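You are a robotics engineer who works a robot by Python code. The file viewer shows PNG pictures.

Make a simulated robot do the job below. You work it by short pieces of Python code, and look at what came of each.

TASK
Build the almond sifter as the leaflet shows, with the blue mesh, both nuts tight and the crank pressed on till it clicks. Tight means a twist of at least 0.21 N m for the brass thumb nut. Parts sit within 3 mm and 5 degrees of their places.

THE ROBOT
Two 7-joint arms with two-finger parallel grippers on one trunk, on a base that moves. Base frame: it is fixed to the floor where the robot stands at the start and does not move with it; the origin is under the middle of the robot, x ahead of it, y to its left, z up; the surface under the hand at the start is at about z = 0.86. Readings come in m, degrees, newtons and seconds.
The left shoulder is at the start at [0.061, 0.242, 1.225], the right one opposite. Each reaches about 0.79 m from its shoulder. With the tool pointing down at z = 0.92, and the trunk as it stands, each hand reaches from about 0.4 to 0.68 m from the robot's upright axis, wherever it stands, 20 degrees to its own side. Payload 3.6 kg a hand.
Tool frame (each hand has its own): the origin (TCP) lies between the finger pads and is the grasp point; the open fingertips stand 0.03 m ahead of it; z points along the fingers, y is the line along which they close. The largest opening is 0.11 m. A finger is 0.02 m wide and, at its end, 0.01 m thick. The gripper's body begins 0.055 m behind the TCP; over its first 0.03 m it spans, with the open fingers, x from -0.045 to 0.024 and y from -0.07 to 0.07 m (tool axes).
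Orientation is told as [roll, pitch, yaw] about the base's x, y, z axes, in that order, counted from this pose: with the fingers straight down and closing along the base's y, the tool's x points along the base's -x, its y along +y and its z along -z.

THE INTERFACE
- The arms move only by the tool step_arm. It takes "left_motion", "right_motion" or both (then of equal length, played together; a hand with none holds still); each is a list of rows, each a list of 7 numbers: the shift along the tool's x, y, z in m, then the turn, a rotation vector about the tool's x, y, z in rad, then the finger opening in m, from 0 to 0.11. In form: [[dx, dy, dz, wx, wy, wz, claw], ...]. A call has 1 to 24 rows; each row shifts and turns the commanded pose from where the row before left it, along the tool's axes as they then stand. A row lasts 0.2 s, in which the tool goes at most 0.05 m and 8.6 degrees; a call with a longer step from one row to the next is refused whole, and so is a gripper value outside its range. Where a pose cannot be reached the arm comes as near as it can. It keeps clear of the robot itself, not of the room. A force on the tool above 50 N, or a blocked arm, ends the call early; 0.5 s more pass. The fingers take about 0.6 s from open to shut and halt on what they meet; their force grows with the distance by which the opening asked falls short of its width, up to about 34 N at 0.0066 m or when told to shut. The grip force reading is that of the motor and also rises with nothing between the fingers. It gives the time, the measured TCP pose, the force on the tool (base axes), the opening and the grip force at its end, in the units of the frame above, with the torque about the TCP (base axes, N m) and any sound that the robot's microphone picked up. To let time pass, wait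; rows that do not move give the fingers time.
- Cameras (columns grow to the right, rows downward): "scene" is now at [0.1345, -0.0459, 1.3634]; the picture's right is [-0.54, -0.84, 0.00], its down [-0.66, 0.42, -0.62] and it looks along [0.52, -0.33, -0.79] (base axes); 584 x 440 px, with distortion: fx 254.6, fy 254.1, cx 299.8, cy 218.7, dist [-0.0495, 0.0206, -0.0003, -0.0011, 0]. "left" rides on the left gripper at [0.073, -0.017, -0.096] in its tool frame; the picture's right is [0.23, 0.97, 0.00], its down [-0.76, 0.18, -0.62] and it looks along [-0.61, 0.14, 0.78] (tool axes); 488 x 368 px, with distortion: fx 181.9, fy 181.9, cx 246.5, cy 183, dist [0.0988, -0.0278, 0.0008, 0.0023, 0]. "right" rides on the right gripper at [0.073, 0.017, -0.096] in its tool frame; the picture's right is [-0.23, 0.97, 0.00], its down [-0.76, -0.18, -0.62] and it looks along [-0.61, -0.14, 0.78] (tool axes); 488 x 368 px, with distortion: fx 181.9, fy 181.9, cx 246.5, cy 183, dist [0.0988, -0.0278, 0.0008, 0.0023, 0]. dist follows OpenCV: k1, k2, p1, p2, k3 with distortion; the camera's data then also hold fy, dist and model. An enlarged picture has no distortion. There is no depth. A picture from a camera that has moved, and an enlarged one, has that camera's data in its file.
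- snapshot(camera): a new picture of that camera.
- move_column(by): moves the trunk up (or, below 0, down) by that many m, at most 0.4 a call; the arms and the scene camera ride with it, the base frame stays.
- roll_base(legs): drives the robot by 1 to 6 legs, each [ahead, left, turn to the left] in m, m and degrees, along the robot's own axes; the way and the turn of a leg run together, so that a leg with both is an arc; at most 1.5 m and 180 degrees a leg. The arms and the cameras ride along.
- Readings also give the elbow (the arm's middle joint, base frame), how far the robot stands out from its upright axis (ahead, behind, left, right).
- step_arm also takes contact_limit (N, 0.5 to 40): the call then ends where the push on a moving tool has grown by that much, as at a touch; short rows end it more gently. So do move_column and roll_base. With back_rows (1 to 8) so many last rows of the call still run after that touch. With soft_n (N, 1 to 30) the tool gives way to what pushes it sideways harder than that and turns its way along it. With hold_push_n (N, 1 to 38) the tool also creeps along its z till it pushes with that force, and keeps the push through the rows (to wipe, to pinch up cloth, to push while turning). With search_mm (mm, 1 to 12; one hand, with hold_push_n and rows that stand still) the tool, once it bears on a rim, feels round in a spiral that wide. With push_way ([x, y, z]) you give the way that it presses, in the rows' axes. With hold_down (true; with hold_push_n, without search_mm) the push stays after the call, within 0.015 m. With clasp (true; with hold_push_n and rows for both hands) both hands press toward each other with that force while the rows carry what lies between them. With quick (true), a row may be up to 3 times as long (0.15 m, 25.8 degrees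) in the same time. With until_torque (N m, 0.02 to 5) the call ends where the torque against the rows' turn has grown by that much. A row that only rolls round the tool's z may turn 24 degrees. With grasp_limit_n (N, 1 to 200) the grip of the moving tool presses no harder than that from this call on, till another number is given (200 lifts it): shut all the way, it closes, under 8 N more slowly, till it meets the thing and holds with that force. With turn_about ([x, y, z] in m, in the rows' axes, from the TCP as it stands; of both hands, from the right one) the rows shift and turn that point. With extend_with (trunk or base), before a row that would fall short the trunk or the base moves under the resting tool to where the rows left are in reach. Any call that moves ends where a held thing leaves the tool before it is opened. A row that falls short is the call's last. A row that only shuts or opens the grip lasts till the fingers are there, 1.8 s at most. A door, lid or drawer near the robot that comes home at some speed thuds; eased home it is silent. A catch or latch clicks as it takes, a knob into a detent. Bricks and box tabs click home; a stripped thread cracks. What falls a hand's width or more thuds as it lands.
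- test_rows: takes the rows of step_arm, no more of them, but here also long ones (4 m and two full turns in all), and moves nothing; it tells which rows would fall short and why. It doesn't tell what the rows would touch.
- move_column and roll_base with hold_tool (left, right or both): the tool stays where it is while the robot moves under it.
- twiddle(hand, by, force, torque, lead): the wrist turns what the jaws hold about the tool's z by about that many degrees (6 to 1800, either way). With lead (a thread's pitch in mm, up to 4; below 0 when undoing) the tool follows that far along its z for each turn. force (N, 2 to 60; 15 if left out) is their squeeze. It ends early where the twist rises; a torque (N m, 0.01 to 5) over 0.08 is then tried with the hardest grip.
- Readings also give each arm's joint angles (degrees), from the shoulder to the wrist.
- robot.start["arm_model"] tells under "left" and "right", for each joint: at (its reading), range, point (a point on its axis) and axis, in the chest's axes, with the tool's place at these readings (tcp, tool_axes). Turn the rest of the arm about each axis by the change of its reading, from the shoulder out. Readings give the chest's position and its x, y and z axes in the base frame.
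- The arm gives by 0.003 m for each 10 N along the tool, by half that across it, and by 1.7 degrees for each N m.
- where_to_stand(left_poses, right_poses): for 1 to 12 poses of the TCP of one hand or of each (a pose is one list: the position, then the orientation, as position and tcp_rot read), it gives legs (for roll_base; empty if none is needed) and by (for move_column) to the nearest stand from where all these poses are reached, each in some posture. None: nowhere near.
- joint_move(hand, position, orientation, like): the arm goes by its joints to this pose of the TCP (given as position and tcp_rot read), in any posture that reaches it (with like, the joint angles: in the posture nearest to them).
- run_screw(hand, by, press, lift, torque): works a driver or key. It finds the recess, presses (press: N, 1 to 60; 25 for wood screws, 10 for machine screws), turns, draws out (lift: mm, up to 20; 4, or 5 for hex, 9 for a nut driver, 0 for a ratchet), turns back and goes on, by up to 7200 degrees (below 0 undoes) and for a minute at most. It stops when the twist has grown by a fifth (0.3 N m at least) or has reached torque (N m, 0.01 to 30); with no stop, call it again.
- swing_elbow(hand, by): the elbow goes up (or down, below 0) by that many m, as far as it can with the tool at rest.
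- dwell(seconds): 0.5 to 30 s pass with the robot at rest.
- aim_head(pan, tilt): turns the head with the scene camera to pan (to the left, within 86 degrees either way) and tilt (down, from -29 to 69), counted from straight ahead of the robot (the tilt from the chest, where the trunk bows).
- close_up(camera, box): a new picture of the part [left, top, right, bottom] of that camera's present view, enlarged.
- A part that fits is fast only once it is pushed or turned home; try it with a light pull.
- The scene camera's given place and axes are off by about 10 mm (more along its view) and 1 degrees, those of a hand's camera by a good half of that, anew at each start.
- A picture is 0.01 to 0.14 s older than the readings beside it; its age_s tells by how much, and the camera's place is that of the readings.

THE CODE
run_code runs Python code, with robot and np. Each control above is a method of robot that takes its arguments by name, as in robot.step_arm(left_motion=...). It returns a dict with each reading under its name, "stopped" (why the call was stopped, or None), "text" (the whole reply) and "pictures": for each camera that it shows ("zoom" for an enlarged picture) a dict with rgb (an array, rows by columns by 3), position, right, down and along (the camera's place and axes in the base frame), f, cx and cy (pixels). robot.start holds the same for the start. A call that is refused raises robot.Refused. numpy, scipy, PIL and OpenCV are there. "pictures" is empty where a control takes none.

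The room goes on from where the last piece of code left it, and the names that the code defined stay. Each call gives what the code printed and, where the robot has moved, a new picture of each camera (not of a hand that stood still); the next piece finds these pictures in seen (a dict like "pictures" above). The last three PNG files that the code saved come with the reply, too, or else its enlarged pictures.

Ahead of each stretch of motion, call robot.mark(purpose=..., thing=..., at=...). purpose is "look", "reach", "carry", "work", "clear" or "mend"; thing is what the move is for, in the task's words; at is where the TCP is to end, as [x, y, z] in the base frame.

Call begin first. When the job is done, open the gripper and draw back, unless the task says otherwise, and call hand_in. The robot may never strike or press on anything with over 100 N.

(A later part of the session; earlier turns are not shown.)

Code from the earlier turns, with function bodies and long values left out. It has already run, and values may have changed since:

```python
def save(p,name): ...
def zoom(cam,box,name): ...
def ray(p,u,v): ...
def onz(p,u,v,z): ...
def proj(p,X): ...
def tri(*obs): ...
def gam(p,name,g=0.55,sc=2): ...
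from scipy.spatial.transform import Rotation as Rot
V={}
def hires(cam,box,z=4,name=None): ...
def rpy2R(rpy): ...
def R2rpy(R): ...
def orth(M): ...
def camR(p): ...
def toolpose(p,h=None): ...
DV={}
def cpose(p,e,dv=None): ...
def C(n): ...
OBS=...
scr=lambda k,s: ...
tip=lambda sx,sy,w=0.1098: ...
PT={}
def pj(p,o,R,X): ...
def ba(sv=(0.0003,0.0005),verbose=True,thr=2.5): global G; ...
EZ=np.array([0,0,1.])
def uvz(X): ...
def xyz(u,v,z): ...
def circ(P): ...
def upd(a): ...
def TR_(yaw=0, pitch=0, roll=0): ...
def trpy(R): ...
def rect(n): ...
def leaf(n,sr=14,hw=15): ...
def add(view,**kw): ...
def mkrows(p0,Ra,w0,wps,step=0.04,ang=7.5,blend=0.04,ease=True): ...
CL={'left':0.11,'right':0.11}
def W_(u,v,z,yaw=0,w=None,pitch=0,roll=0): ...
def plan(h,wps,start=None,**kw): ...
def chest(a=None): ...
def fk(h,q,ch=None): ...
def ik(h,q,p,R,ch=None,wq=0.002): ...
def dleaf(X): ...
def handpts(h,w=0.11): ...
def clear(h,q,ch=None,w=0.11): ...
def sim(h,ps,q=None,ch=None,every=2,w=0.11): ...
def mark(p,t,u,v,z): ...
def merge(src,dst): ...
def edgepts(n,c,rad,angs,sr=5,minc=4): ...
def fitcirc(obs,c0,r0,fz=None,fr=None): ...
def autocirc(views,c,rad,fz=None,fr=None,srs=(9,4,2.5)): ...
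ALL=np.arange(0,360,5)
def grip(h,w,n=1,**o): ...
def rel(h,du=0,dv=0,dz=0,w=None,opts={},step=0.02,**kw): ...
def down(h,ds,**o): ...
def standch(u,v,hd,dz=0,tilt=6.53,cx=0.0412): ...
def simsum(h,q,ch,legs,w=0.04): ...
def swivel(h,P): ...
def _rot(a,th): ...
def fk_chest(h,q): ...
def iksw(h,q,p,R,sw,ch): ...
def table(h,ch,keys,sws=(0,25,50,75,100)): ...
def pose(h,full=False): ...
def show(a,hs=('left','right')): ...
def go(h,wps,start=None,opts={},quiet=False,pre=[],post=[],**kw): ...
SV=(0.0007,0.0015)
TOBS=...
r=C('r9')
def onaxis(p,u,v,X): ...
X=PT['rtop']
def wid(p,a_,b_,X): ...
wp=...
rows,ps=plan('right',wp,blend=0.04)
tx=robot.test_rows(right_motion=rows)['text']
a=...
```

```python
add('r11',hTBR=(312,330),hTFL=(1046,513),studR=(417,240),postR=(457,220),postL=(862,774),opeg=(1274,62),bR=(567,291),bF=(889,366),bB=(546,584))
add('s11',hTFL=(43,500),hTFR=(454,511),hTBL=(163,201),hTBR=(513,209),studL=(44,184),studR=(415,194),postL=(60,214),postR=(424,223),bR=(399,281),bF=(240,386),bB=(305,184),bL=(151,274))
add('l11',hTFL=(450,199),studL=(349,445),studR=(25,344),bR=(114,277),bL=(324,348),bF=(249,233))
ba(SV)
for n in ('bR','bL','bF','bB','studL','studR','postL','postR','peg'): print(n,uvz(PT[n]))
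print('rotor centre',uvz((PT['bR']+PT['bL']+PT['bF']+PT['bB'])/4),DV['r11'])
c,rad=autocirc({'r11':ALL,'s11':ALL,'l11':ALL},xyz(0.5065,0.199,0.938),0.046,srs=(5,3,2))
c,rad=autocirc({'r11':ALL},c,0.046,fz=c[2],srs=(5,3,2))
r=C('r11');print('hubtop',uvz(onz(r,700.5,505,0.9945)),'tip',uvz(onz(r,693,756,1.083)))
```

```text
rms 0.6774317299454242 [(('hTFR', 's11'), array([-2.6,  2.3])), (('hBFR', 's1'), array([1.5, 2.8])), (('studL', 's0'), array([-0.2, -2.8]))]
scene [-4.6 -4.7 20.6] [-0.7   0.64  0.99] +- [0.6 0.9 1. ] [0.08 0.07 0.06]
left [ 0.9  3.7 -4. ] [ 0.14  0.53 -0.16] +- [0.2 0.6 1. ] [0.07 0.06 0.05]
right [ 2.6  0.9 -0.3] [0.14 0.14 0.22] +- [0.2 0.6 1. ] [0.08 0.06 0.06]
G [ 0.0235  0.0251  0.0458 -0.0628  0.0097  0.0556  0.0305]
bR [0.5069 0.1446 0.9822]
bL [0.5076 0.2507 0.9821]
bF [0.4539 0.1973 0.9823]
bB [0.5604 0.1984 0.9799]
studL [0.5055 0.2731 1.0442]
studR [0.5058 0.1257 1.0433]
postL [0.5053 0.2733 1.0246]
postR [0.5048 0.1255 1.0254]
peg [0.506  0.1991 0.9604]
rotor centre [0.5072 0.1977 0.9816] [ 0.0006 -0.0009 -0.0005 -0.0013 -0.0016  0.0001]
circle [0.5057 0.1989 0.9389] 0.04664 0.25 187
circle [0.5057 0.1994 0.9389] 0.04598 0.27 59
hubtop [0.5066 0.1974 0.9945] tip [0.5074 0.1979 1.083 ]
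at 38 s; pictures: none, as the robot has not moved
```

```python
def steps(h,ds,w=None,rot=None,**o):
    t,R=pose(h);w=CL[h] if w is None else w
    rows=[[*map(float,R.T@(xyz(*d) if np.ndim(d) else -d*EZ)),0,0,0,w] for d in ds]
    if rot is not None:
        rv=R.T@xyz(*np.radians(rot));rows[0][3:6]=map(float,rv);R2=R@Rot.from_rotvec(rv).as_matrix()
        for r_ in rows[1:]: r_[:3]=map(float,R2.T@R@np.array(r_[:3]))
    a=upd(robot.step_arm(**{h+'_motion':rows},**o));CL[h]=w;show(a,(h,));return a
a=steps('right',[(-0.0011,0.0015,-0.005),0.003,0.003,0.003,0.004,0.004,0.004,0.003,0.002,0.001,0.001,0.001,0.001],contact_limit=4)
hires('right',[130,20,360,215],4,'r12');save(V['r12'],'a.png')
hires('scene',[170,205,267,300],6,'s12');save(V['s12'],'b.png')
```

```text
t 40.7 ["right joints allow a turn about the tool's z of: [160.0, -210.0]", "stopped in row 10 (right hand): the force on the tool changed by as much as was asked; the commanded pose now lies on the row's line, as far along as the tool got"]
right cam/read/fk [0.5065 0.2006 1.035 ][ 0.2 -0.2 70.2] [0.5081 0.2    1.035 ][ 0.2 -0.3 70.1] [0.5077 0.2002 1.0363][ 0.1 -0.4 70.3]
   F [ 0.1  0.1 -0.9] T [-0.03  0.    0.  ] w 0.0109 34.2 elbow [ 0.419 -0.075  1.214] q [56.8, 13.6, -50.0, 62.2, 86.1, -118.5, 46.4]
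at 41 s; pictures: scene, right, a.png, b.png
```

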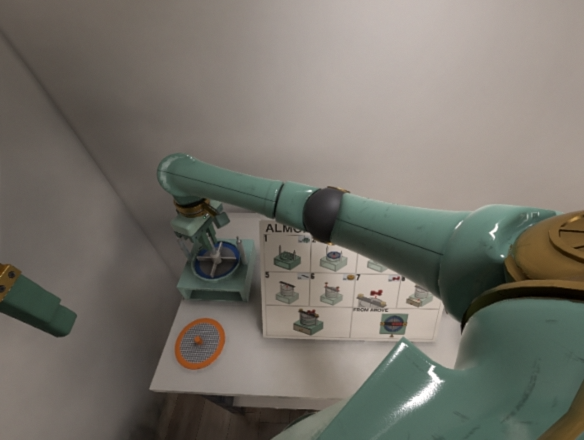

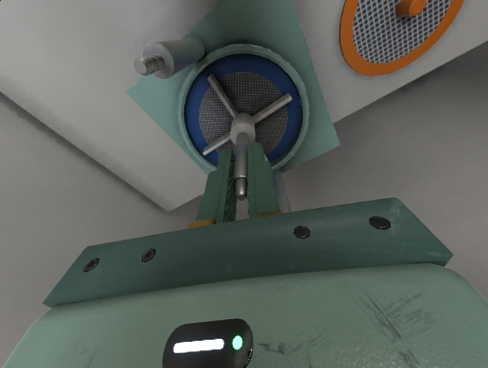

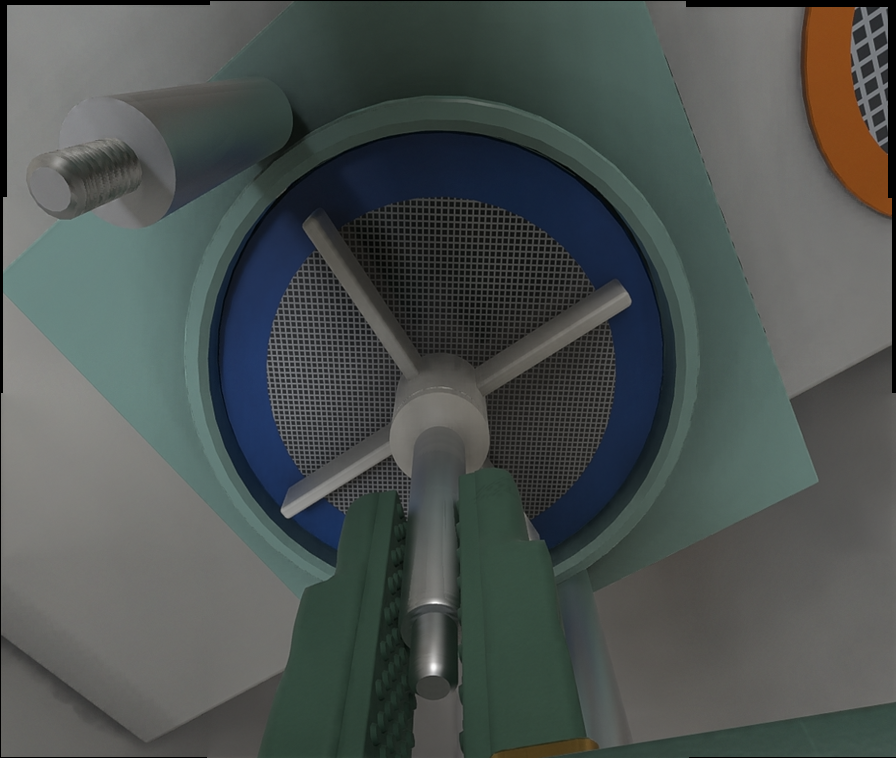

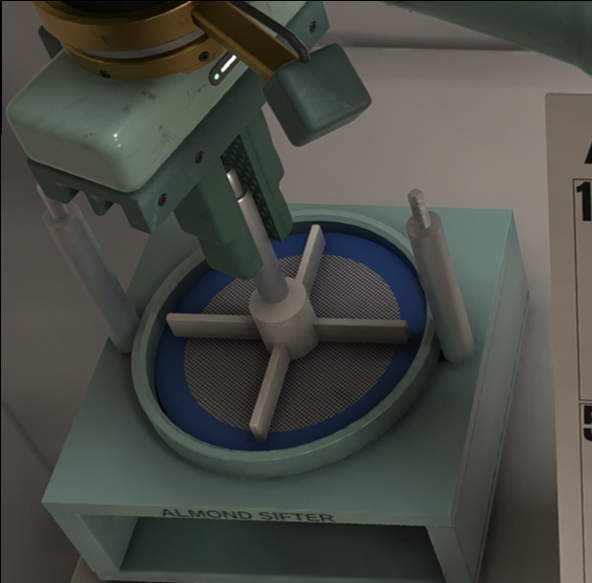

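```python
c,rad=fitcirc({'s0':[(1770,520),(1850,471),(2035,600),(1960,663)],'r0':[(287,20),(350,128),(480,196),(584,40)],'l1':[(71,215),(155,128),(382,345),(305,427)],'r1':[(380,487),(555,318),(660,420),(440,583)]},xyz(0.31,-0.5,0.935),0.06)[:2];print(uvz(c),rad)
hopc,hopr=autocirc({'s0':ALL,'r0':ALL,'l1':ALL,'r1':ALL},c,rad,srs=(3,2,2))
hopc2,hopr2=autocirc({'s0':ALL,'r0':ALL,'l1':ALL,'r1':ALL},hopc,hopr-0.0025,srs=(2,2))
def rim(c,psi,z,w=None,rr=0.0585):
    c=uvz(c);ph=np.radians(psi+90);return W_(c[0]+rr*np.cos(ph),c[1]+rr*np.sin(ph),z,psi,w)
def test(h,wp,every=3,w=0.04,**kw):
    rows,ps=plan(h,wp,**kw);n=len(rows)
    q=sim(h,ps,w=w,every=every) if every else None
    if n>24: rows,ps=plan(h,wp,step=0.04*n/22,ang=7.5*n/22,blend=kw.get('blend',0.04))
    tx=robot.test_rows(**{h+'_motion':rows})['text'];print(n,tx);return tx.startswith('every')
wpA=[W_(0.507,0.2,1.11,70),W_(0.63,0.08,1.13,45),W_(0.63,-0.36,1.11,-10),W_(0.53,-0.51,1.07,-45),rim(hopc,-70,1.01),rim(hopc,-70,0.935)]
test('right',wpA,blend=0.08)
wpB=[W_(0.507,0.2,1.12,70),W_(0.53,0.1,1.19,50),W_(0.54,-0.2,1.19,0),W_(0.45,-0.46,1.17,-50),rim(hopc,-70,1.03),rim(hopc,-70,0.935)]
test('right',wpB,blend=0.08)
```

```text
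[ 0.3089 -0.5024  0.9372] 0.05936640529941489
circle [ 0.309  -0.5028  0.937 ] 0.0596 0.28 240
circle [ 0.3091 -0.5026  0.9377] 0.05658 0.13 240
0 [0.507 0.2   1.054] 0.0 [  58.   14.  -50.   64.   89. -122.   50.] elb [ 0.42 -0.08  1.22] {'up': 0.061, 'fore': 0.063, 'wr': 0.094, 'hand': 0.048, 'wall': 0.186}
3 [0.551 0.158 1.117] 0.0 [  63.   23.  -49.   70.  103. -132.   63.] elb [ 0.46 -0.11  1.25] {'up': 0.075, 'fore': 0.082, 'wr': 0.104, 'hand': 0.079, 'wall': 0.141}
6 [0.618 0.07  1.127] 0.0 [  61.   36.  -46.   73.  107. -132.   70.] elb [ 0.48 -0.18  1.26] {'up': 0.081, 'fore': 0.088, 'wr': 0.122, 'hand': 0.093, 'wall': 0.076}
9 [ 0.63  -0.042  1.124] 0.0 [  52.   55.  -42.   87.  112. -127.   79.] elb [ 0.48 -0.28  1.27] {'up': 0.089, 'fore': 0.096, 'wr': 0.13, 'hand': 0.092, 'wall': 0.071}
12 [ 0.63  -0.158  1.119] 0.0 [  37.   75.  -36.   96.  114. -111.   78.] elb [ 0.45 -0.39  1.31] {'up': 0.138, 'fore': 0.139, 'wr': 0.127, 'hand': 0.087, 'wall': 0.083}
15 [ 0.63  -0.275  1.114] 0.0 [ 28.  97. -46.  96. 119. -83.  67.] elb [ 0.41 -0.44  1.4 ] {'up': 0.244, 'fore': 0.175, 'wr': 0.124, 'hand': 0.086, 'wall': 0.095}
18 [ 0.609 -0.384  1.102] 0.0 [ 29. 110. -66.  93. 127. -64.  58.] elb [ 0.38 -0.46  1.45] {'up': 0.294, 'fore': 0.161, 'wr': 0.102, 'hand': 0.067, 'wall': 0.103}
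21 [ 0.548 -0.474  1.078] 0.0 [ 32. 117. -86.  94. 134. -47.  56.] elb [ 0.35 -0.47  1.48] {'up': 0.318, 'fore': 0.147, 'wr': 0.096, 'hand': 0.047, 'wall': 0.148}
24 [ 0.457 -0.498  1.044] 0.0 [  30.  121. -102.  106.  132.  -26.   62.] elb [ 0.33 -0.47  1.49] {'up': 0.329, 'fore': 0.134, 'wr': 0.098, 'hand': 0.063, 'wall': 0.235}
27 [ 0.367 -0.483  0.991] 0.0 [  17.  114. -110.  115.  129.    4.   64.] elb [ 0.37 -0.46  1.47] {'up': 0.308, 'fore': 0.137, 'wr': 0.108, 'hand': 0.08, 'wall': 0.327}
29 [ 0.364 -0.483  0.935] 0.0 [  19.  103. -114.  108.  128.    9.   65.] elb [ 0.39 -0.46  1.41] {'up': 0.265, 'fore': 0.118, 'wr': 0.094, 'hand': 0.058, 'wall': 0.33}
30 every row is in reach
0 [0.507 0.2   1.054] 0.0 [  58.   14.  -50.   64.   89. -122.   50.] elb [ 0.42 -0.08  1.22] {'up': 0.061, 'fore': 0.063, 'wr': 0.094, 'hand': 0.048, 'wall': 0.186}
3 [0.516 0.159 1.149] 0.0 [  67.   26.  -55.   79.  114. -136.   75.] elb [ 0.47 -0.12  1.27] {'up': 0.091, 'fore': 0.098, 'wr': 0.119, 'hand': 0.089, 'wall': 0.176}
6 [0.531 0.057 1.189] 0.0 [  71.   47.  -59.   98.  128. -135.   96.] elb [ 0.5  -0.22  1.3 ] {'up': 0.127, 'fore': 0.134, 'wr': 0.131, 'hand': 0.04, 'wall': 0.163}
9 [ 0.535 -0.059  1.19 ] 0.0 [  65.   69.  -57.  114.  129. -126.  105.] elb [ 0.48 -0.34  1.33] {'up': 0.15, 'fore': 0.157, 'wr': 0.133, 'hand': 0.045, 'wall': 0.17}
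12 [ 0.536 -0.174  1.189] 0.0 [  59.   93.  -58.  121.  126. -108.  102.] elb [ 0.42 -0.44  1.38] {'up': 0.228, 'fore': 0.21, 'wr': 0.133, 'hand': 0.05, 'wall': 0.189}
15 [ 0.51  -0.286  1.183] 0.0 [ 62. 116. -71. 126. 123. -91.  98.] elb [ 0.32 -0.5   1.44] {'up': 0.309, 'fore': 0.203, 'wr': 0.122, 'hand': 0.031, 'wall': 0.202}
18 [ 0.472 -0.395  1.175] 0.0 [ 67. 134. -85. 125. 121. -83.  94.] elb [ 0.23 -0.52  1.46] {'up': 0.334, 'fore': 0.197, 'wr': 0.117, 'hand': 0.023, 'wall': 0.224}
21 [ 0.425 -0.464  1.127] 0.0 [  72.  143. -101.  122.  113.  -74.   96.] elb [ 0.17 -0.52  1.45] {'up': 0.334, 'fore': 0.183, 'wr': 0.119, 'hand': 0.078, 'wall': 0.267}
24 [ 0.371 -0.481  1.03 ] 0.0 [  83.  146. -123.  120.   93.  -62.  106.] elb [ 0.15 -0.53  1.4 ] {'up': 0.334, 'fore': 0.149, 'wr': 0.116, 'hand': 0.083, 'wall': 0.323}
27 [ 0.364 -0.483  0.935] 0.0 [  98.  143. -141.  108.   81.  -57.  104.] elb [ 0.16 -0.53  1.32] {'up': 0.331, 'fore': 0.118, 'wr': 0.094, 'hand': 0.058, 'wall': 0.33}
28 every row is in reach
at 41 s; pictures: scene
```

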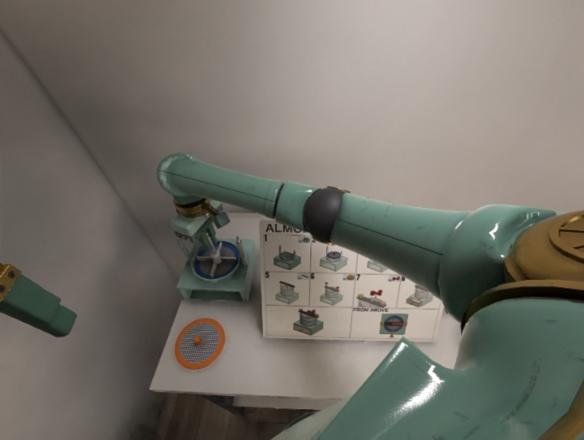

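```python
hopc=xyz(0.309,-0.5027,0.9372);HC=xyz(0.5059,0.1994,0)
wpB=[W_(0.507,0.2,1.125,70),W_(0.55,0.10,1.19,50),W_(0.57,-0.2,1.20,0),W_(0.49,-0.47,1.18,-45),rim(hopc,-70,1.05),rim(hopc,-70,0.99)]
back=[rim(hopc,-70,0.937),rim(hopc,-70,1.05),W_(0.54,-0.50,1.15,-35),W_(0.62,-0.35,1.17,-5),W_(0.61,0.10,1.17,35),W_(0.53,0.23,1.165,50),rim(HC,55,1.15),rim(HC,55,1.02)]
test('right',wpB+back,blend=0.07)
```

```text
0 [0.507 0.2   1.055] 0.0 [  58.   14.  -50.   64.   90. -122.   50.] elb [ 0.43 -0.08  1.22] {'up': 0.061, 'fore': 0.063, 'wr': 0.094, 'hand': 0.048, 'wall': 0.186}
3 [0.524 0.161 1.15 ] 0.0 [  67.   25.  -54.   77.  113. -137.   73.] elb [ 0.47 -0.11  1.27] {'up': 0.092, 'fore': 0.099, 'wr': 0.122, 'hand': 0.095, 'wall': 0.168}
6 [0.552 0.058 1.191] 0.0 [  70.   46.  -58.   94.  127. -136.   93.] elb [ 0.5  -0.22  1.3 ] {'up': 0.126, 'fore': 0.133, 'wr': 0.139, 'hand': 0.052, 'wall': 0.142}
9 [ 0.561 -0.061  1.195] 0.0 [  65.   68.  -55.  108.  129. -128.  102.] elb [ 0.48 -0.33  1.33] {'up': 0.15, 'fore': 0.157, 'wr': 0.146, 'hand': 0.066, 'wall': 0.145}
12 [ 0.566 -0.18   1.198] 0.0 [  60.   91.  -56.  114.  128. -112.   99.] elb [ 0.42 -0.43  1.38] {'up': 0.22, 'fore': 0.212, 'wr': 0.151, 'hand': 0.079, 'wall': 0.159}
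15 [ 0.542 -0.295  1.193] 0.0 [ 62. 114. -69. 119. 126. -95.  94.] elb [ 0.34 -0.49  1.43] {'up': 0.302, 'fore': 0.217, 'wr': 0.138, 'hand': 0.053, 'wall': 0.171}
18 [ 0.508 -0.409  1.184] 0.0 [ 67. 130. -82. 116. 125. -87.  89.] elb [ 0.25 -0.52  1.45] {'up': 0.334, 'fore': 0.21, 'wr': 0.13, 'hand': 0.048, 'wall': 0.19}
21 [ 0.451 -0.473  1.14 ] 0.0 [ 72. 140. -97. 117. 117. -77.  92.] elb [ 0.19 -0.52  1.45] {'up': 0.334, 'fore': 0.192, 'wr': 0.126, 'hand': 0.089, 'wall': 0.241}
24 [ 0.372 -0.482  1.053] 0.0 [  76.  146. -119.  122.   97.  -60.  104.] elb [ 0.15 -0.53  1.43] {'up': 0.334, 'fore': 0.161, 'wr': 0.124, 'hand': 0.088, 'wall': 0.322}
27 [ 0.364 -0.483  0.95 ] 0.0 [  93.  141. -139.  110.   82.  -54.  106.] elb [ 0.17 -0.53  1.35] {'up': 0.334, 'fore': 0.124, 'wr': 0.097, 'hand': 0.065, 'wall': 0.33}
30 [ 0.379 -0.484  1.048] 0.0 [  79.  145. -119.  120.   97.  -62.  104.] elb [ 0.16 -0.53  1.42] {'up': 0.334, 'fore': 0.155, 'wr': 0.119, 'hand': 0.086, 'wall': 0.314}
33 [ 0.473 -0.493  1.112] 0.0 [  76.  135. -102.  108.  115.  -76.   84.] elb [ 0.21 -0.53  1.42] {'up': 0.334, 'fore': 0.178, 'wr': 0.119, 'hand': 0.085, 'wall': 0.22}
36 [ 0.559 -0.46   1.154] 0.0 [ 75. 122. -90.  98. 123. -89.  71.] elb [ 0.28 -0.52  1.42] {'up': 0.314, 'fore': 0.206, 'wr': 0.138, 'hand': 0.104, 'wall': 0.144}
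39 [ 0.609 -0.357  1.167] 0.0 [ 75. 108. -82.  98. 124. -98.  69.] elb [ 0.35 -0.49  1.4 ] {'up': 0.272, 'fore': 0.206, 'wr': 0.146, 'hand': 0.112, 'wall': 0.113}
42 [ 0.618 -0.24   1.17 ] 0.0 [  76.   94.  -78.  101.  123. -104.   78.] elb [ 0.41 -0.44  1.38] {'up': 0.226, 'fore': 0.2, 'wr': 0.153, 'hand': 0.118, 'wall': 0.107}
45 [ 0.615 -0.121  1.17 ] 0.0 [  79.   77.  -77.   99.  123. -110.   85.] elb [ 0.47 -0.37  1.36] {'up': 0.182, 'fore': 0.188, 'wr': 0.152, 'hand': 0.11, 'wall': 0.098}
48 [ 0.612 -0.001  1.17 ] 0.0 [  82.   57.  -78.   88.  122. -114.   85.] elb [ 0.5  -0.27  1.35] {'up': 0.17, 'fore': 0.177, 'wr': 0.15, 'hand': 0.102, 'wall': 0.092}
51 [0.596 0.114 1.169] 0.0 [  83.   37.  -78.   71.  120. -116.   78.] elb [ 0.5  -0.16  1.34] {'up': 0.165, 'fore': 0.172, 'wr': 0.146, 'hand': 0.108, 'wall': 0.101}
54 [0.537 0.214 1.165] 0.0 [  84.   19.  -78.   58.  117. -115.   71.] elb [ 0.46 -0.07  1.34] {'up': 0.164, 'fore': 0.171, 'wr': 0.17, 'hand': 0.14, 'wall': 0.156}
57 [0.458 0.233 1.119] 0.0 [  79.   16.  -81.   69.  113. -110.   75.] elb [ 0.45 -0.06  1.31] {'up': 0.138, 'fore': 0.143, 'wr': 0.153, 'hand': 0.121, 'wall': 0.234}
60 [0.458 0.233 1.02 ] 0.0 [ 70.  13. -82.  60. 100. -98.  65.] elb [ 0.43 -0.05  1.26] {'up': 0.095, 'fore': 0.076, 'wr': 0.123, 'hand': 0.109, 'wall': 0.234}
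61 every row is in reach
at 41 s; pictures: scene
```

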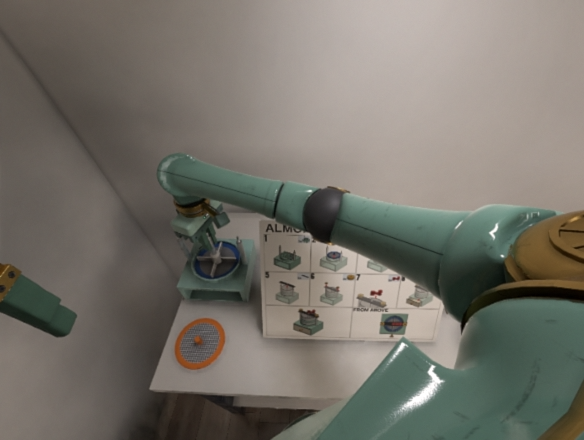

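```python
mark('clear','rotor',0.507,0.2,1.12)
a=grip('right',0.035)
mark('reach','hopper',0.364,-0.483,0.94)
a=go('right',wpB,step=0.049,ang=8.4,blend=0.06)
hires('right',[0,0,330,215],4,'r13');save(V['r13'],'a.png')
hires('scene',[170,205,267,300],6,'s13');save(V['s13'],'b.png')
hires('left',[150,130,232,215],6,'l13');save(V['l13'],'c.png')
```

```text
t 46.3 ["right joints allow a turn about the tool's z of: [60.0, -360.0]"]
right cam/read/fk [ 0.3624 -0.4829  0.9929][  0.1  -0.1 -70. ] [ 0.363  -0.483   0.9914][  0.2  -0.1 -70.1] [ 0.3631 -0.4832  0.9911][  0.2  -0.1 -70. ]
   F [ 0.2 -0.3 -0.3] T [ 0.    0.   -0.01] w 0.0347 0.1 elbow [ 0.245 -0.519  1.444] q [63.4, 129.0, -130.9, 115.8, 83.6, -29.7, 108.9]
at 46 s; pictures: scene, right, a.png, b.png, c.png
```

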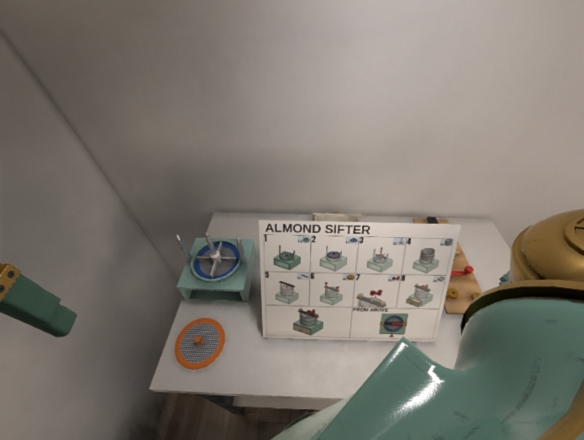

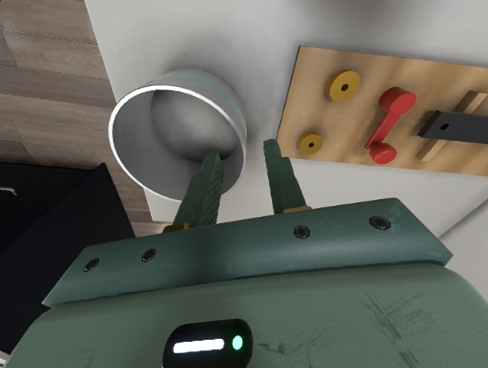

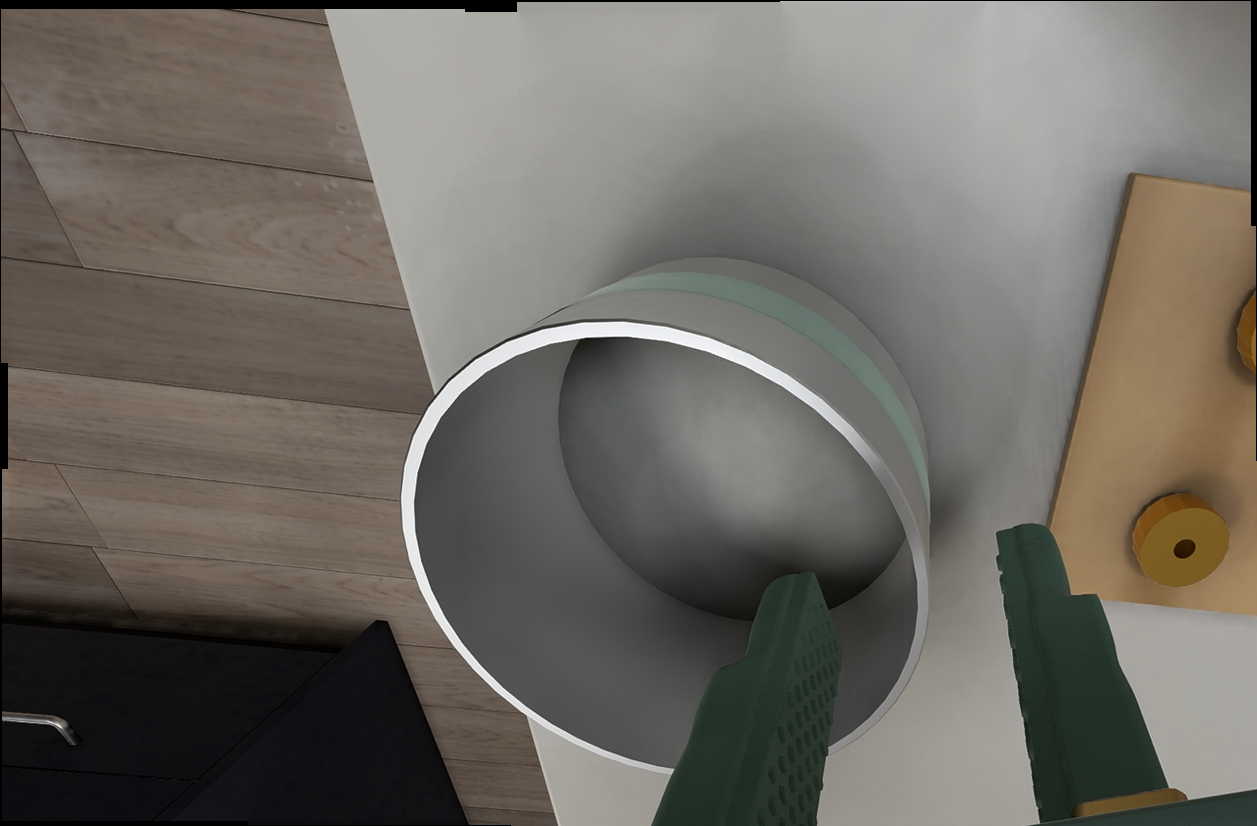

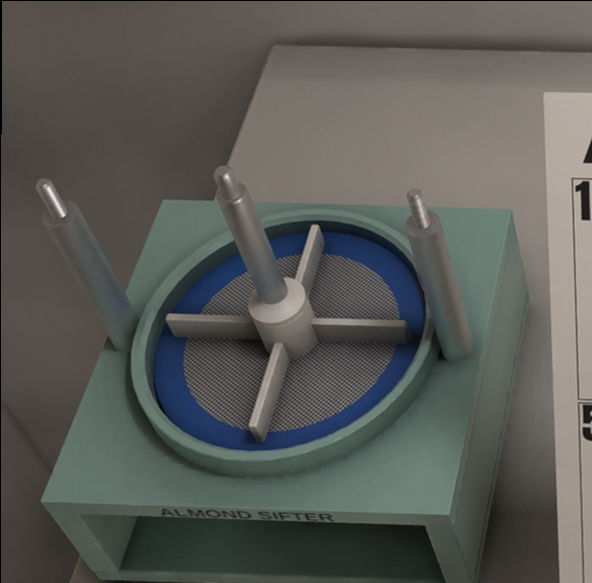

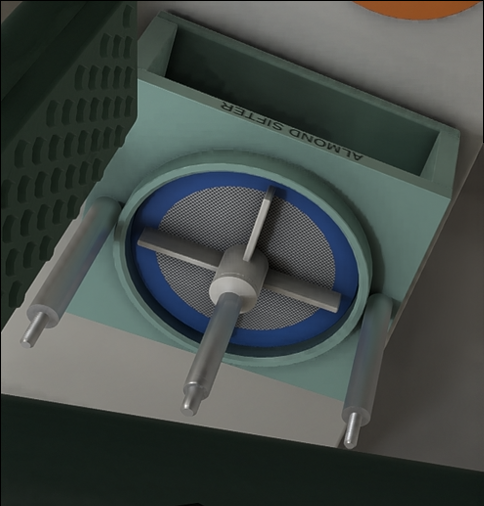

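```python
hires('right',[280,35,470,180],6,'r13b');save(V['r13b'],'a.png')
print('cabinet',uvz(onz(C('r13'),385,622,0)))
c,rad=autocirc({'r13':ALL},hopc,0.0566,fz=0.9375,srs=(4,3,2))
c,rad=autocirc({'r13':ALL},hopc,0.0596,fz=0.9375,srs=(4,3,2))
t,R=toolpose(V['r13']);print(R.T@(c-t))
```

```text
cabinet [-0.5055 -1.2062  0.    ]
circle [ 0.3095 -0.5029  0.9375] 0.05753 0.23 33
circle [ 0.3086 -0.5041  0.9375] 0.05956 0.16 53
[-0.0014 -0.0579  0.0552]
at 46 s; pictures: a.png
```

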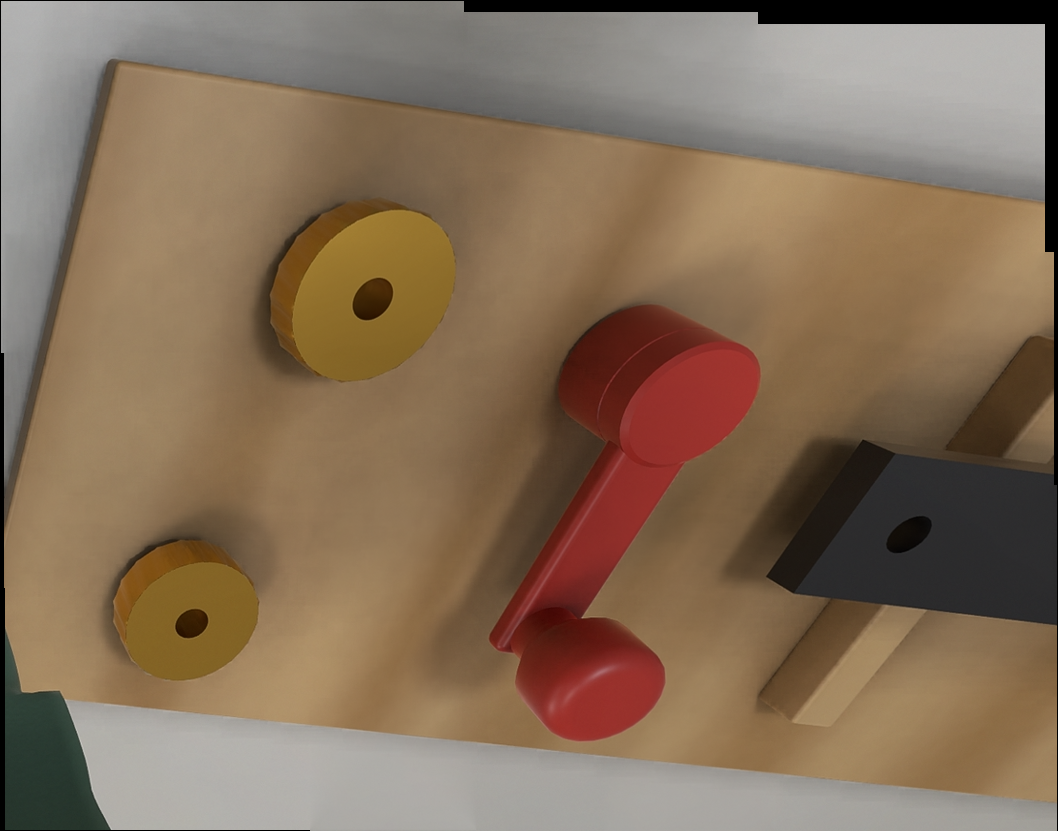

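```python
add('r13b',nutL=(372.5,299),nutR=(191.5,623),bar0=(909,534),hubT=(696,404),barA=(895,453),barB=(797,593),barA0=(863,440));merge('r13b','r13')
a=rel('right',du=0.0009,dv=-0.0012,dz=-0.056,step=0.025)
if not a['stopped']:
    a=grip('right',0.0);show(a,('right',))
hires('right',[0,20,330,235],4,'r14');save(V['r14'],'a.png')
```

```text
t 47.5 ["right joints allow a turn about the tool's z of: [60.0, -360.0]"]
right cam/read/fk [ 0.3649 -0.4849  0.9372][  0.2  -0.1 -69.8] [ 0.3641 -0.4861  0.9376][  0.2  -0.2 -70.1] [ 0.3654 -0.4845  0.9366][  0.2  -0.1 -69.9]
   F [ 0.7 -0.5  0.5] T [-0.03 -0.03 -0.02] w 0.0347 0.1 elbow [ 0.266 -0.522  1.396] q [74.4, 122.0, -144.3, 107.6, 75.9, -25.2, 113.8]
t 48.0 ["right joints allow a turn about the tool's z of: [60.0, -360.0]"]
right cam/read/fk [ 0.3636 -0.4851  0.9363][  0.1  -0.1 -69.9] [ 0.3638 -0.4874  0.9351][  0.2  -0.2 -70.1] [ 0.3655 -0.486   0.9362][  0.1  -0.1 -69.8]
   F [ 0.6 -0.3 -0.1] T [0.06 0.07 0.01] w 0.0035 34.6 elbow [ 0.27  -0.52   1.398] q [74.3, 121.8, -144.4, 107.3, 76.3, -25.0, 113.4]
at 48 s; pictures: scene, right, a.png
```

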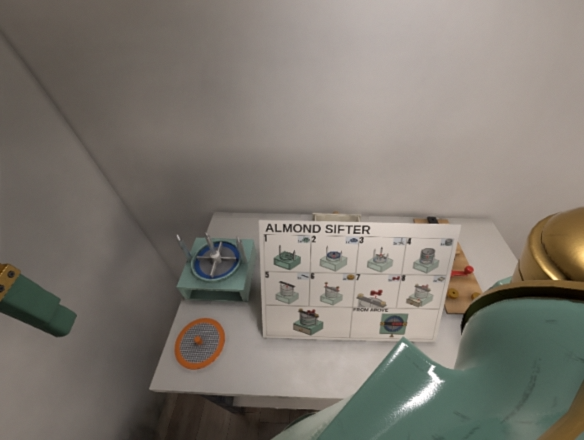

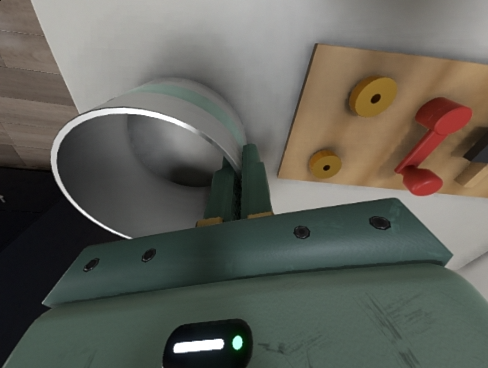

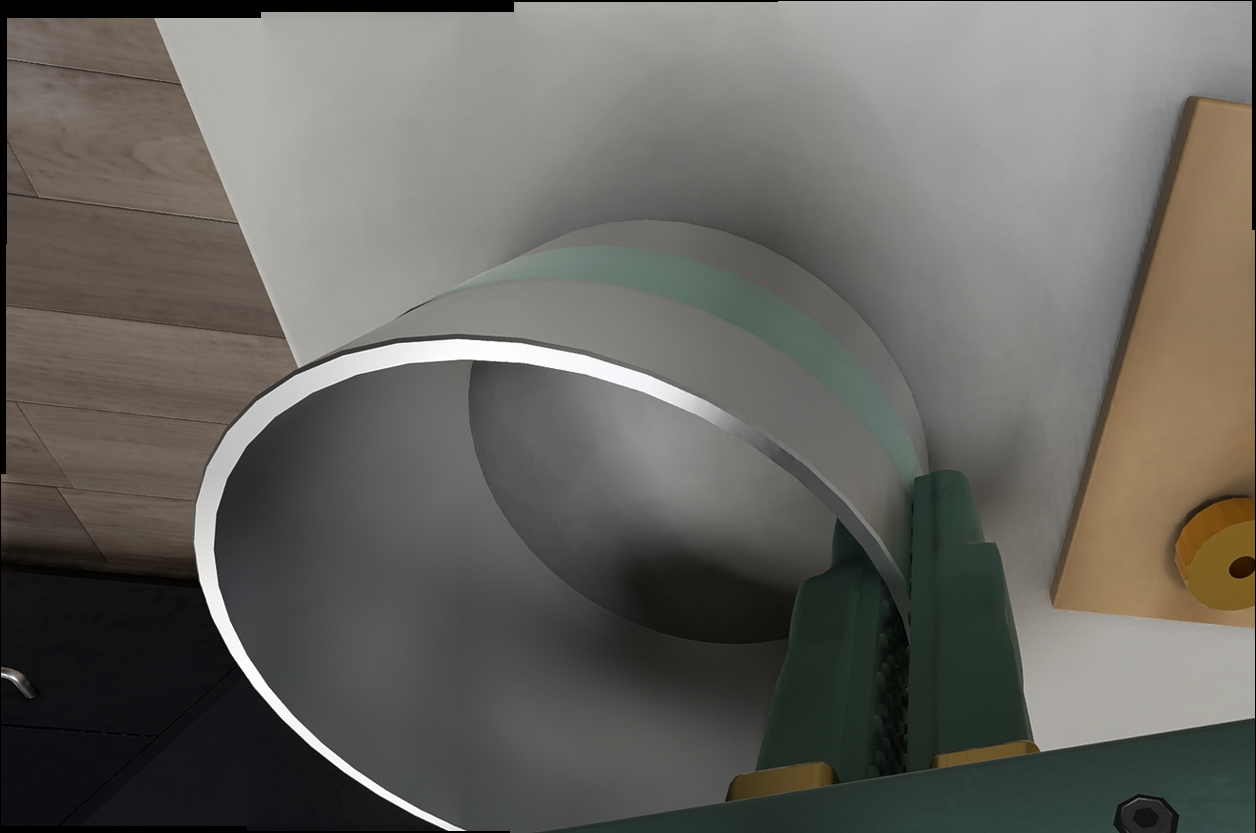

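```python
hires('right',[290,40,488,200],6,'r14b')
c,rad=autocirc({'r14':ALL},hopc,0.0596,fz=0.9375,srs=(5,3,2))
t,R=toolpose(V['r14']);print(R.T@(c-t))
an=np.radians(np.arange(0,360,15));HOP=np.array([(0.06*np.cos(a_),-0.0585+0.06*np.sin(a_),z) for a_ in an for z in (0,0.04,0.077)])
def loadclear(ps,L,pins=((0.506,0.1255,1.045),(0.506,0.2,1.053),(0.506,0.273,1.045))):
    out=[]
    for p,R in ps:
        X=p+L@R.T;U=uvz(X);dp=min(np.linalg.norm(np.c_[U[:,:2]-q[:2],np.maximum(0,U[:,2]-q[2])],axis=1).min() for q in np.array(pins))
        out.append((dleaf(X).min(),0.775-U[:,0].max(),dp))
    print('load: leaflet, wall, pins',np.min(out,0),np.argmin(out,0))
wp=[rim(hopc,-70,1.04),W_(0.53,-0.50,1.13,-38),W_(0.62,-0.36,1.165,-5),W_(0.615,0.12,1.165,40),W_(0.54,0.235,1.16,55),rim(HC,55,1.155),rim(HC,55,1.12)]
rows,ps=plan('right',wp,step=0.047,blend=0.06);loadclear(ps,HOP);ok=test('right',wp,step=0.047,blend=0.06,w=0.004)
save(V['r14b'],'a.png')
```

```text
circle [ 0.3091 -0.5039  0.9375] 0.05934 0.13 19
[ 0.0011 -0.0577 -0.0013]
load: leaflet, wall, pins [0.0712 0.0661 0.0147] [11 20 27]
0 [ 0.364 -0.485  0.959] 0.0 [  69.  125. -139.  111.   79.  -27.  112.] elb [ 0.26 -0.52  1.42] {'up': 0.323, 'fore': 0.129, 'wr': 0.102, 'hand': 0.07, 'wall': 0.33}
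3 [ 0.411 -0.488  1.066] 0.0 [  58.  135. -112.  117.  107.  -45.   90.] elb [ 0.23 -0.51  1.48] {'up': 0.333, 'fore': 0.154, 'wr': 0.111, 'hand': 0.078, 'wall': 0.281}
6 [ 0.521 -0.49   1.124] 0.0 [ 60. 127. -94. 100. 124. -68.  68.] elb [ 0.27 -0.51  1.46] {'up': 0.333, 'fore': 0.187, 'wr': 0.126, 'hand': 0.096, 'wall': 0.175}
9 [ 0.588 -0.41   1.153] 0.0 [ 58. 116. -79.  98. 125. -82.  64.] elb [ 0.33 -0.49  1.44] {'up': 0.307, 'fore': 0.199, 'wr': 0.129, 'hand': 0.101, 'wall': 0.124}
12 [ 0.619 -0.295  1.165] 0.0 [ 58. 101. -67.  99. 124. -95.  70.] elb [ 0.39 -0.46  1.4 ] {'up': 0.258, 'fore': 0.206, 'wr': 0.151, 'hand': 0.121, 'wall': 0.106}
15 [ 0.618 -0.156  1.165] 0.0 [  64.   81.  -62.  100.  122. -111.   83.] elb [ 0.45 -0.39  1.35] {'up': 0.181, 'fore': 0.183, 'wr': 0.15, 'hand': 0.117, 'wall': 0.096}
18 [ 0.616 -0.018  1.165] 0.0 [  72.   58.  -65.   89.  121. -121.   85.] elb [ 0.5  -0.28  1.32] {'up': 0.145, 'fore': 0.152, 'wr': 0.149, 'hand': 0.113, 'wall': 0.087}
21 [0.607 0.118 1.164] 0.0 [  77.   34.  -66.   66.  115. -123.   75.] elb [ 0.49 -0.15  1.32] {'up': 0.14, 'fore': 0.147, 'wr': 0.15, 'hand': 0.118, 'wall': 0.089}
24 [0.534 0.227 1.16 ] 0.0 [  79.   14.  -67.   54.  110. -121.   65.] elb [ 0.45 -0.05  1.32] {'up': 0.146, 'fore': 0.153, 'wr': 0.175, 'hand': 0.146, 'wall': 0.158}
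27 [0.458 0.233 1.12 ] 0.0 [  74.   15.  -72.   69.  109. -118.   78.] elb [ 0.45 -0.06  1.29] {'up': 0.117, 'fore': 0.124, 'wr': 0.153, 'hand': 0.121, 'wall': 0.234}
Traceback (most recent call last):
  File "code44", line 12, in <module>
    rows,ps=plan('right',wp,step=0.047,blend=0.06);loadclear(ps,HOP);ok=test('right',wp,step=0.047,blend=0.06,w=0.004)
                                                                        ~~~~^^^^^^^^^^^^^^^^^^^^^^^^^^^^^^^^^^^^^^^^^^
  File "code39", line 10, in test
    tx=robot.test_rows(**{h+'_motion':rows})['text'];print(n,tx);return tx.startswith('every')
       ~~~~~~~~~~~~~~~^^^^^^^^^^^^^^^^^^^^^^
Refused: the rows must be a list of 1 to 24 entries
at 48 s; pictures: 468_zoom.png, 469_zoom.png, 470_zoom.png
```

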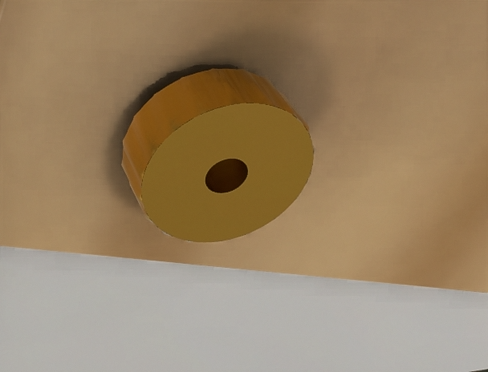

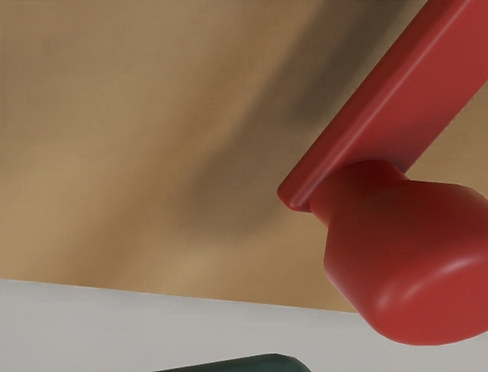

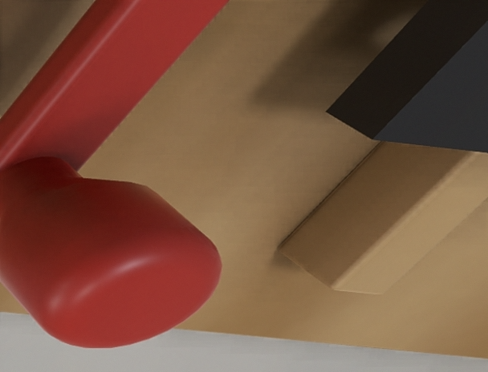

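```python
def test(h,wp,every=3,w=0.04,**kw):
    rows,ps=plan(h,wp,**kw);n=len(rows)
    if every: sim(h,ps,w=w,every=every)
    k=1
    while len(rows)>24:
        k*=1.1;rows,ps=plan(h,wp,step=kw.get('step',0.04)*k,ang=kw.get('ang',7.5)*k,blend=kw.get('blend',0.04))
    tx=robot.test_rows(**{h+'_motion':rows})['text'];print(n,tx);return tx.startswith('every')
if test('right',wp,every=0,step=0.047,blend=0.06):
    mark('carry','hopper',0.458,0.233,1.015)
    a=go('right',[rim(hopc,-70,1.0),W_(0.41,-0.488,1.065,-60)],step=0.045)
    hires('right',[0,20,330,235],4,'r15');t,R=toolpose(V['r15'])
    c,rad=autocirc({'r15':ALL},t+R@np.array([0.001,-0.0577,-0.0013]),0.0594,fz=t[2]+0.0013,srs=(8,4,2));off=R.T@(c-t);print(off)
    if not a['stopped'] and np.linalg.norm(off[:2]-[0.001,-0.0577])<0.002:
        a=go('right',wp[1:],step=0.047,blend=0.06)
    hires('right',[0,0,360,235],4,'r16');save(V['r16'],'a.png')
    hires('scene',[150,175,267,300],6,'s16');save(V['s16'],'b.png')
    hires('left',[150,130,232,215],6,'l16');save(V['l16'],'c.png')
```

```text
28 every row is in reach
t 49.5 ["right joints allow a turn about the tool's z of: [140.0, -270.0]"]
right cam/read/fk [ 0.4106 -0.4859  1.0662][  0.2   0.2 -60.1] [ 0.4108 -0.4874  1.0646][  0.1   0.1 -60. ] [ 0.4104 -0.4867  1.0649][  0.1   0.2 -60. ]
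   F [-0.1  0.2 -1.4] T [ 0.04 -0.09  0.  ] w 0.0037 34.2 elbow [ 0.236 -0.511  1.483] q [56.1, 134.5, -111.9, 116.4, 107.2, -42.9, 87.7]
circle [ 0.3602 -0.5158  1.0675] 0.06002 0.15 43
[-0.0008 -0.0585 -0.0015]
t 54.8 ["right joints allow a turn about the tool's z of: [100.0, -250.0]"]
right cam/read/fk [0.4571 0.2344 1.116 ][ 0.3  0.6 55.1] [0.4572 0.2342 1.1151][ 0.4  0.5 55.2] [0.4569 0.2338 1.1154][ 0.3  0.6 55.2]
   F [ 0.   0.2 -2.6] T [ 0.07  0.09 -0.03] w 0.0037 34.0 elbow [ 0.439 -0.052  1.277] q [71.1, 13.5, -66.7, 67.7, 106.9, -121.9, 78.1]
at 55 s; pictures: scene, right, a.png, b.png, c.png
```

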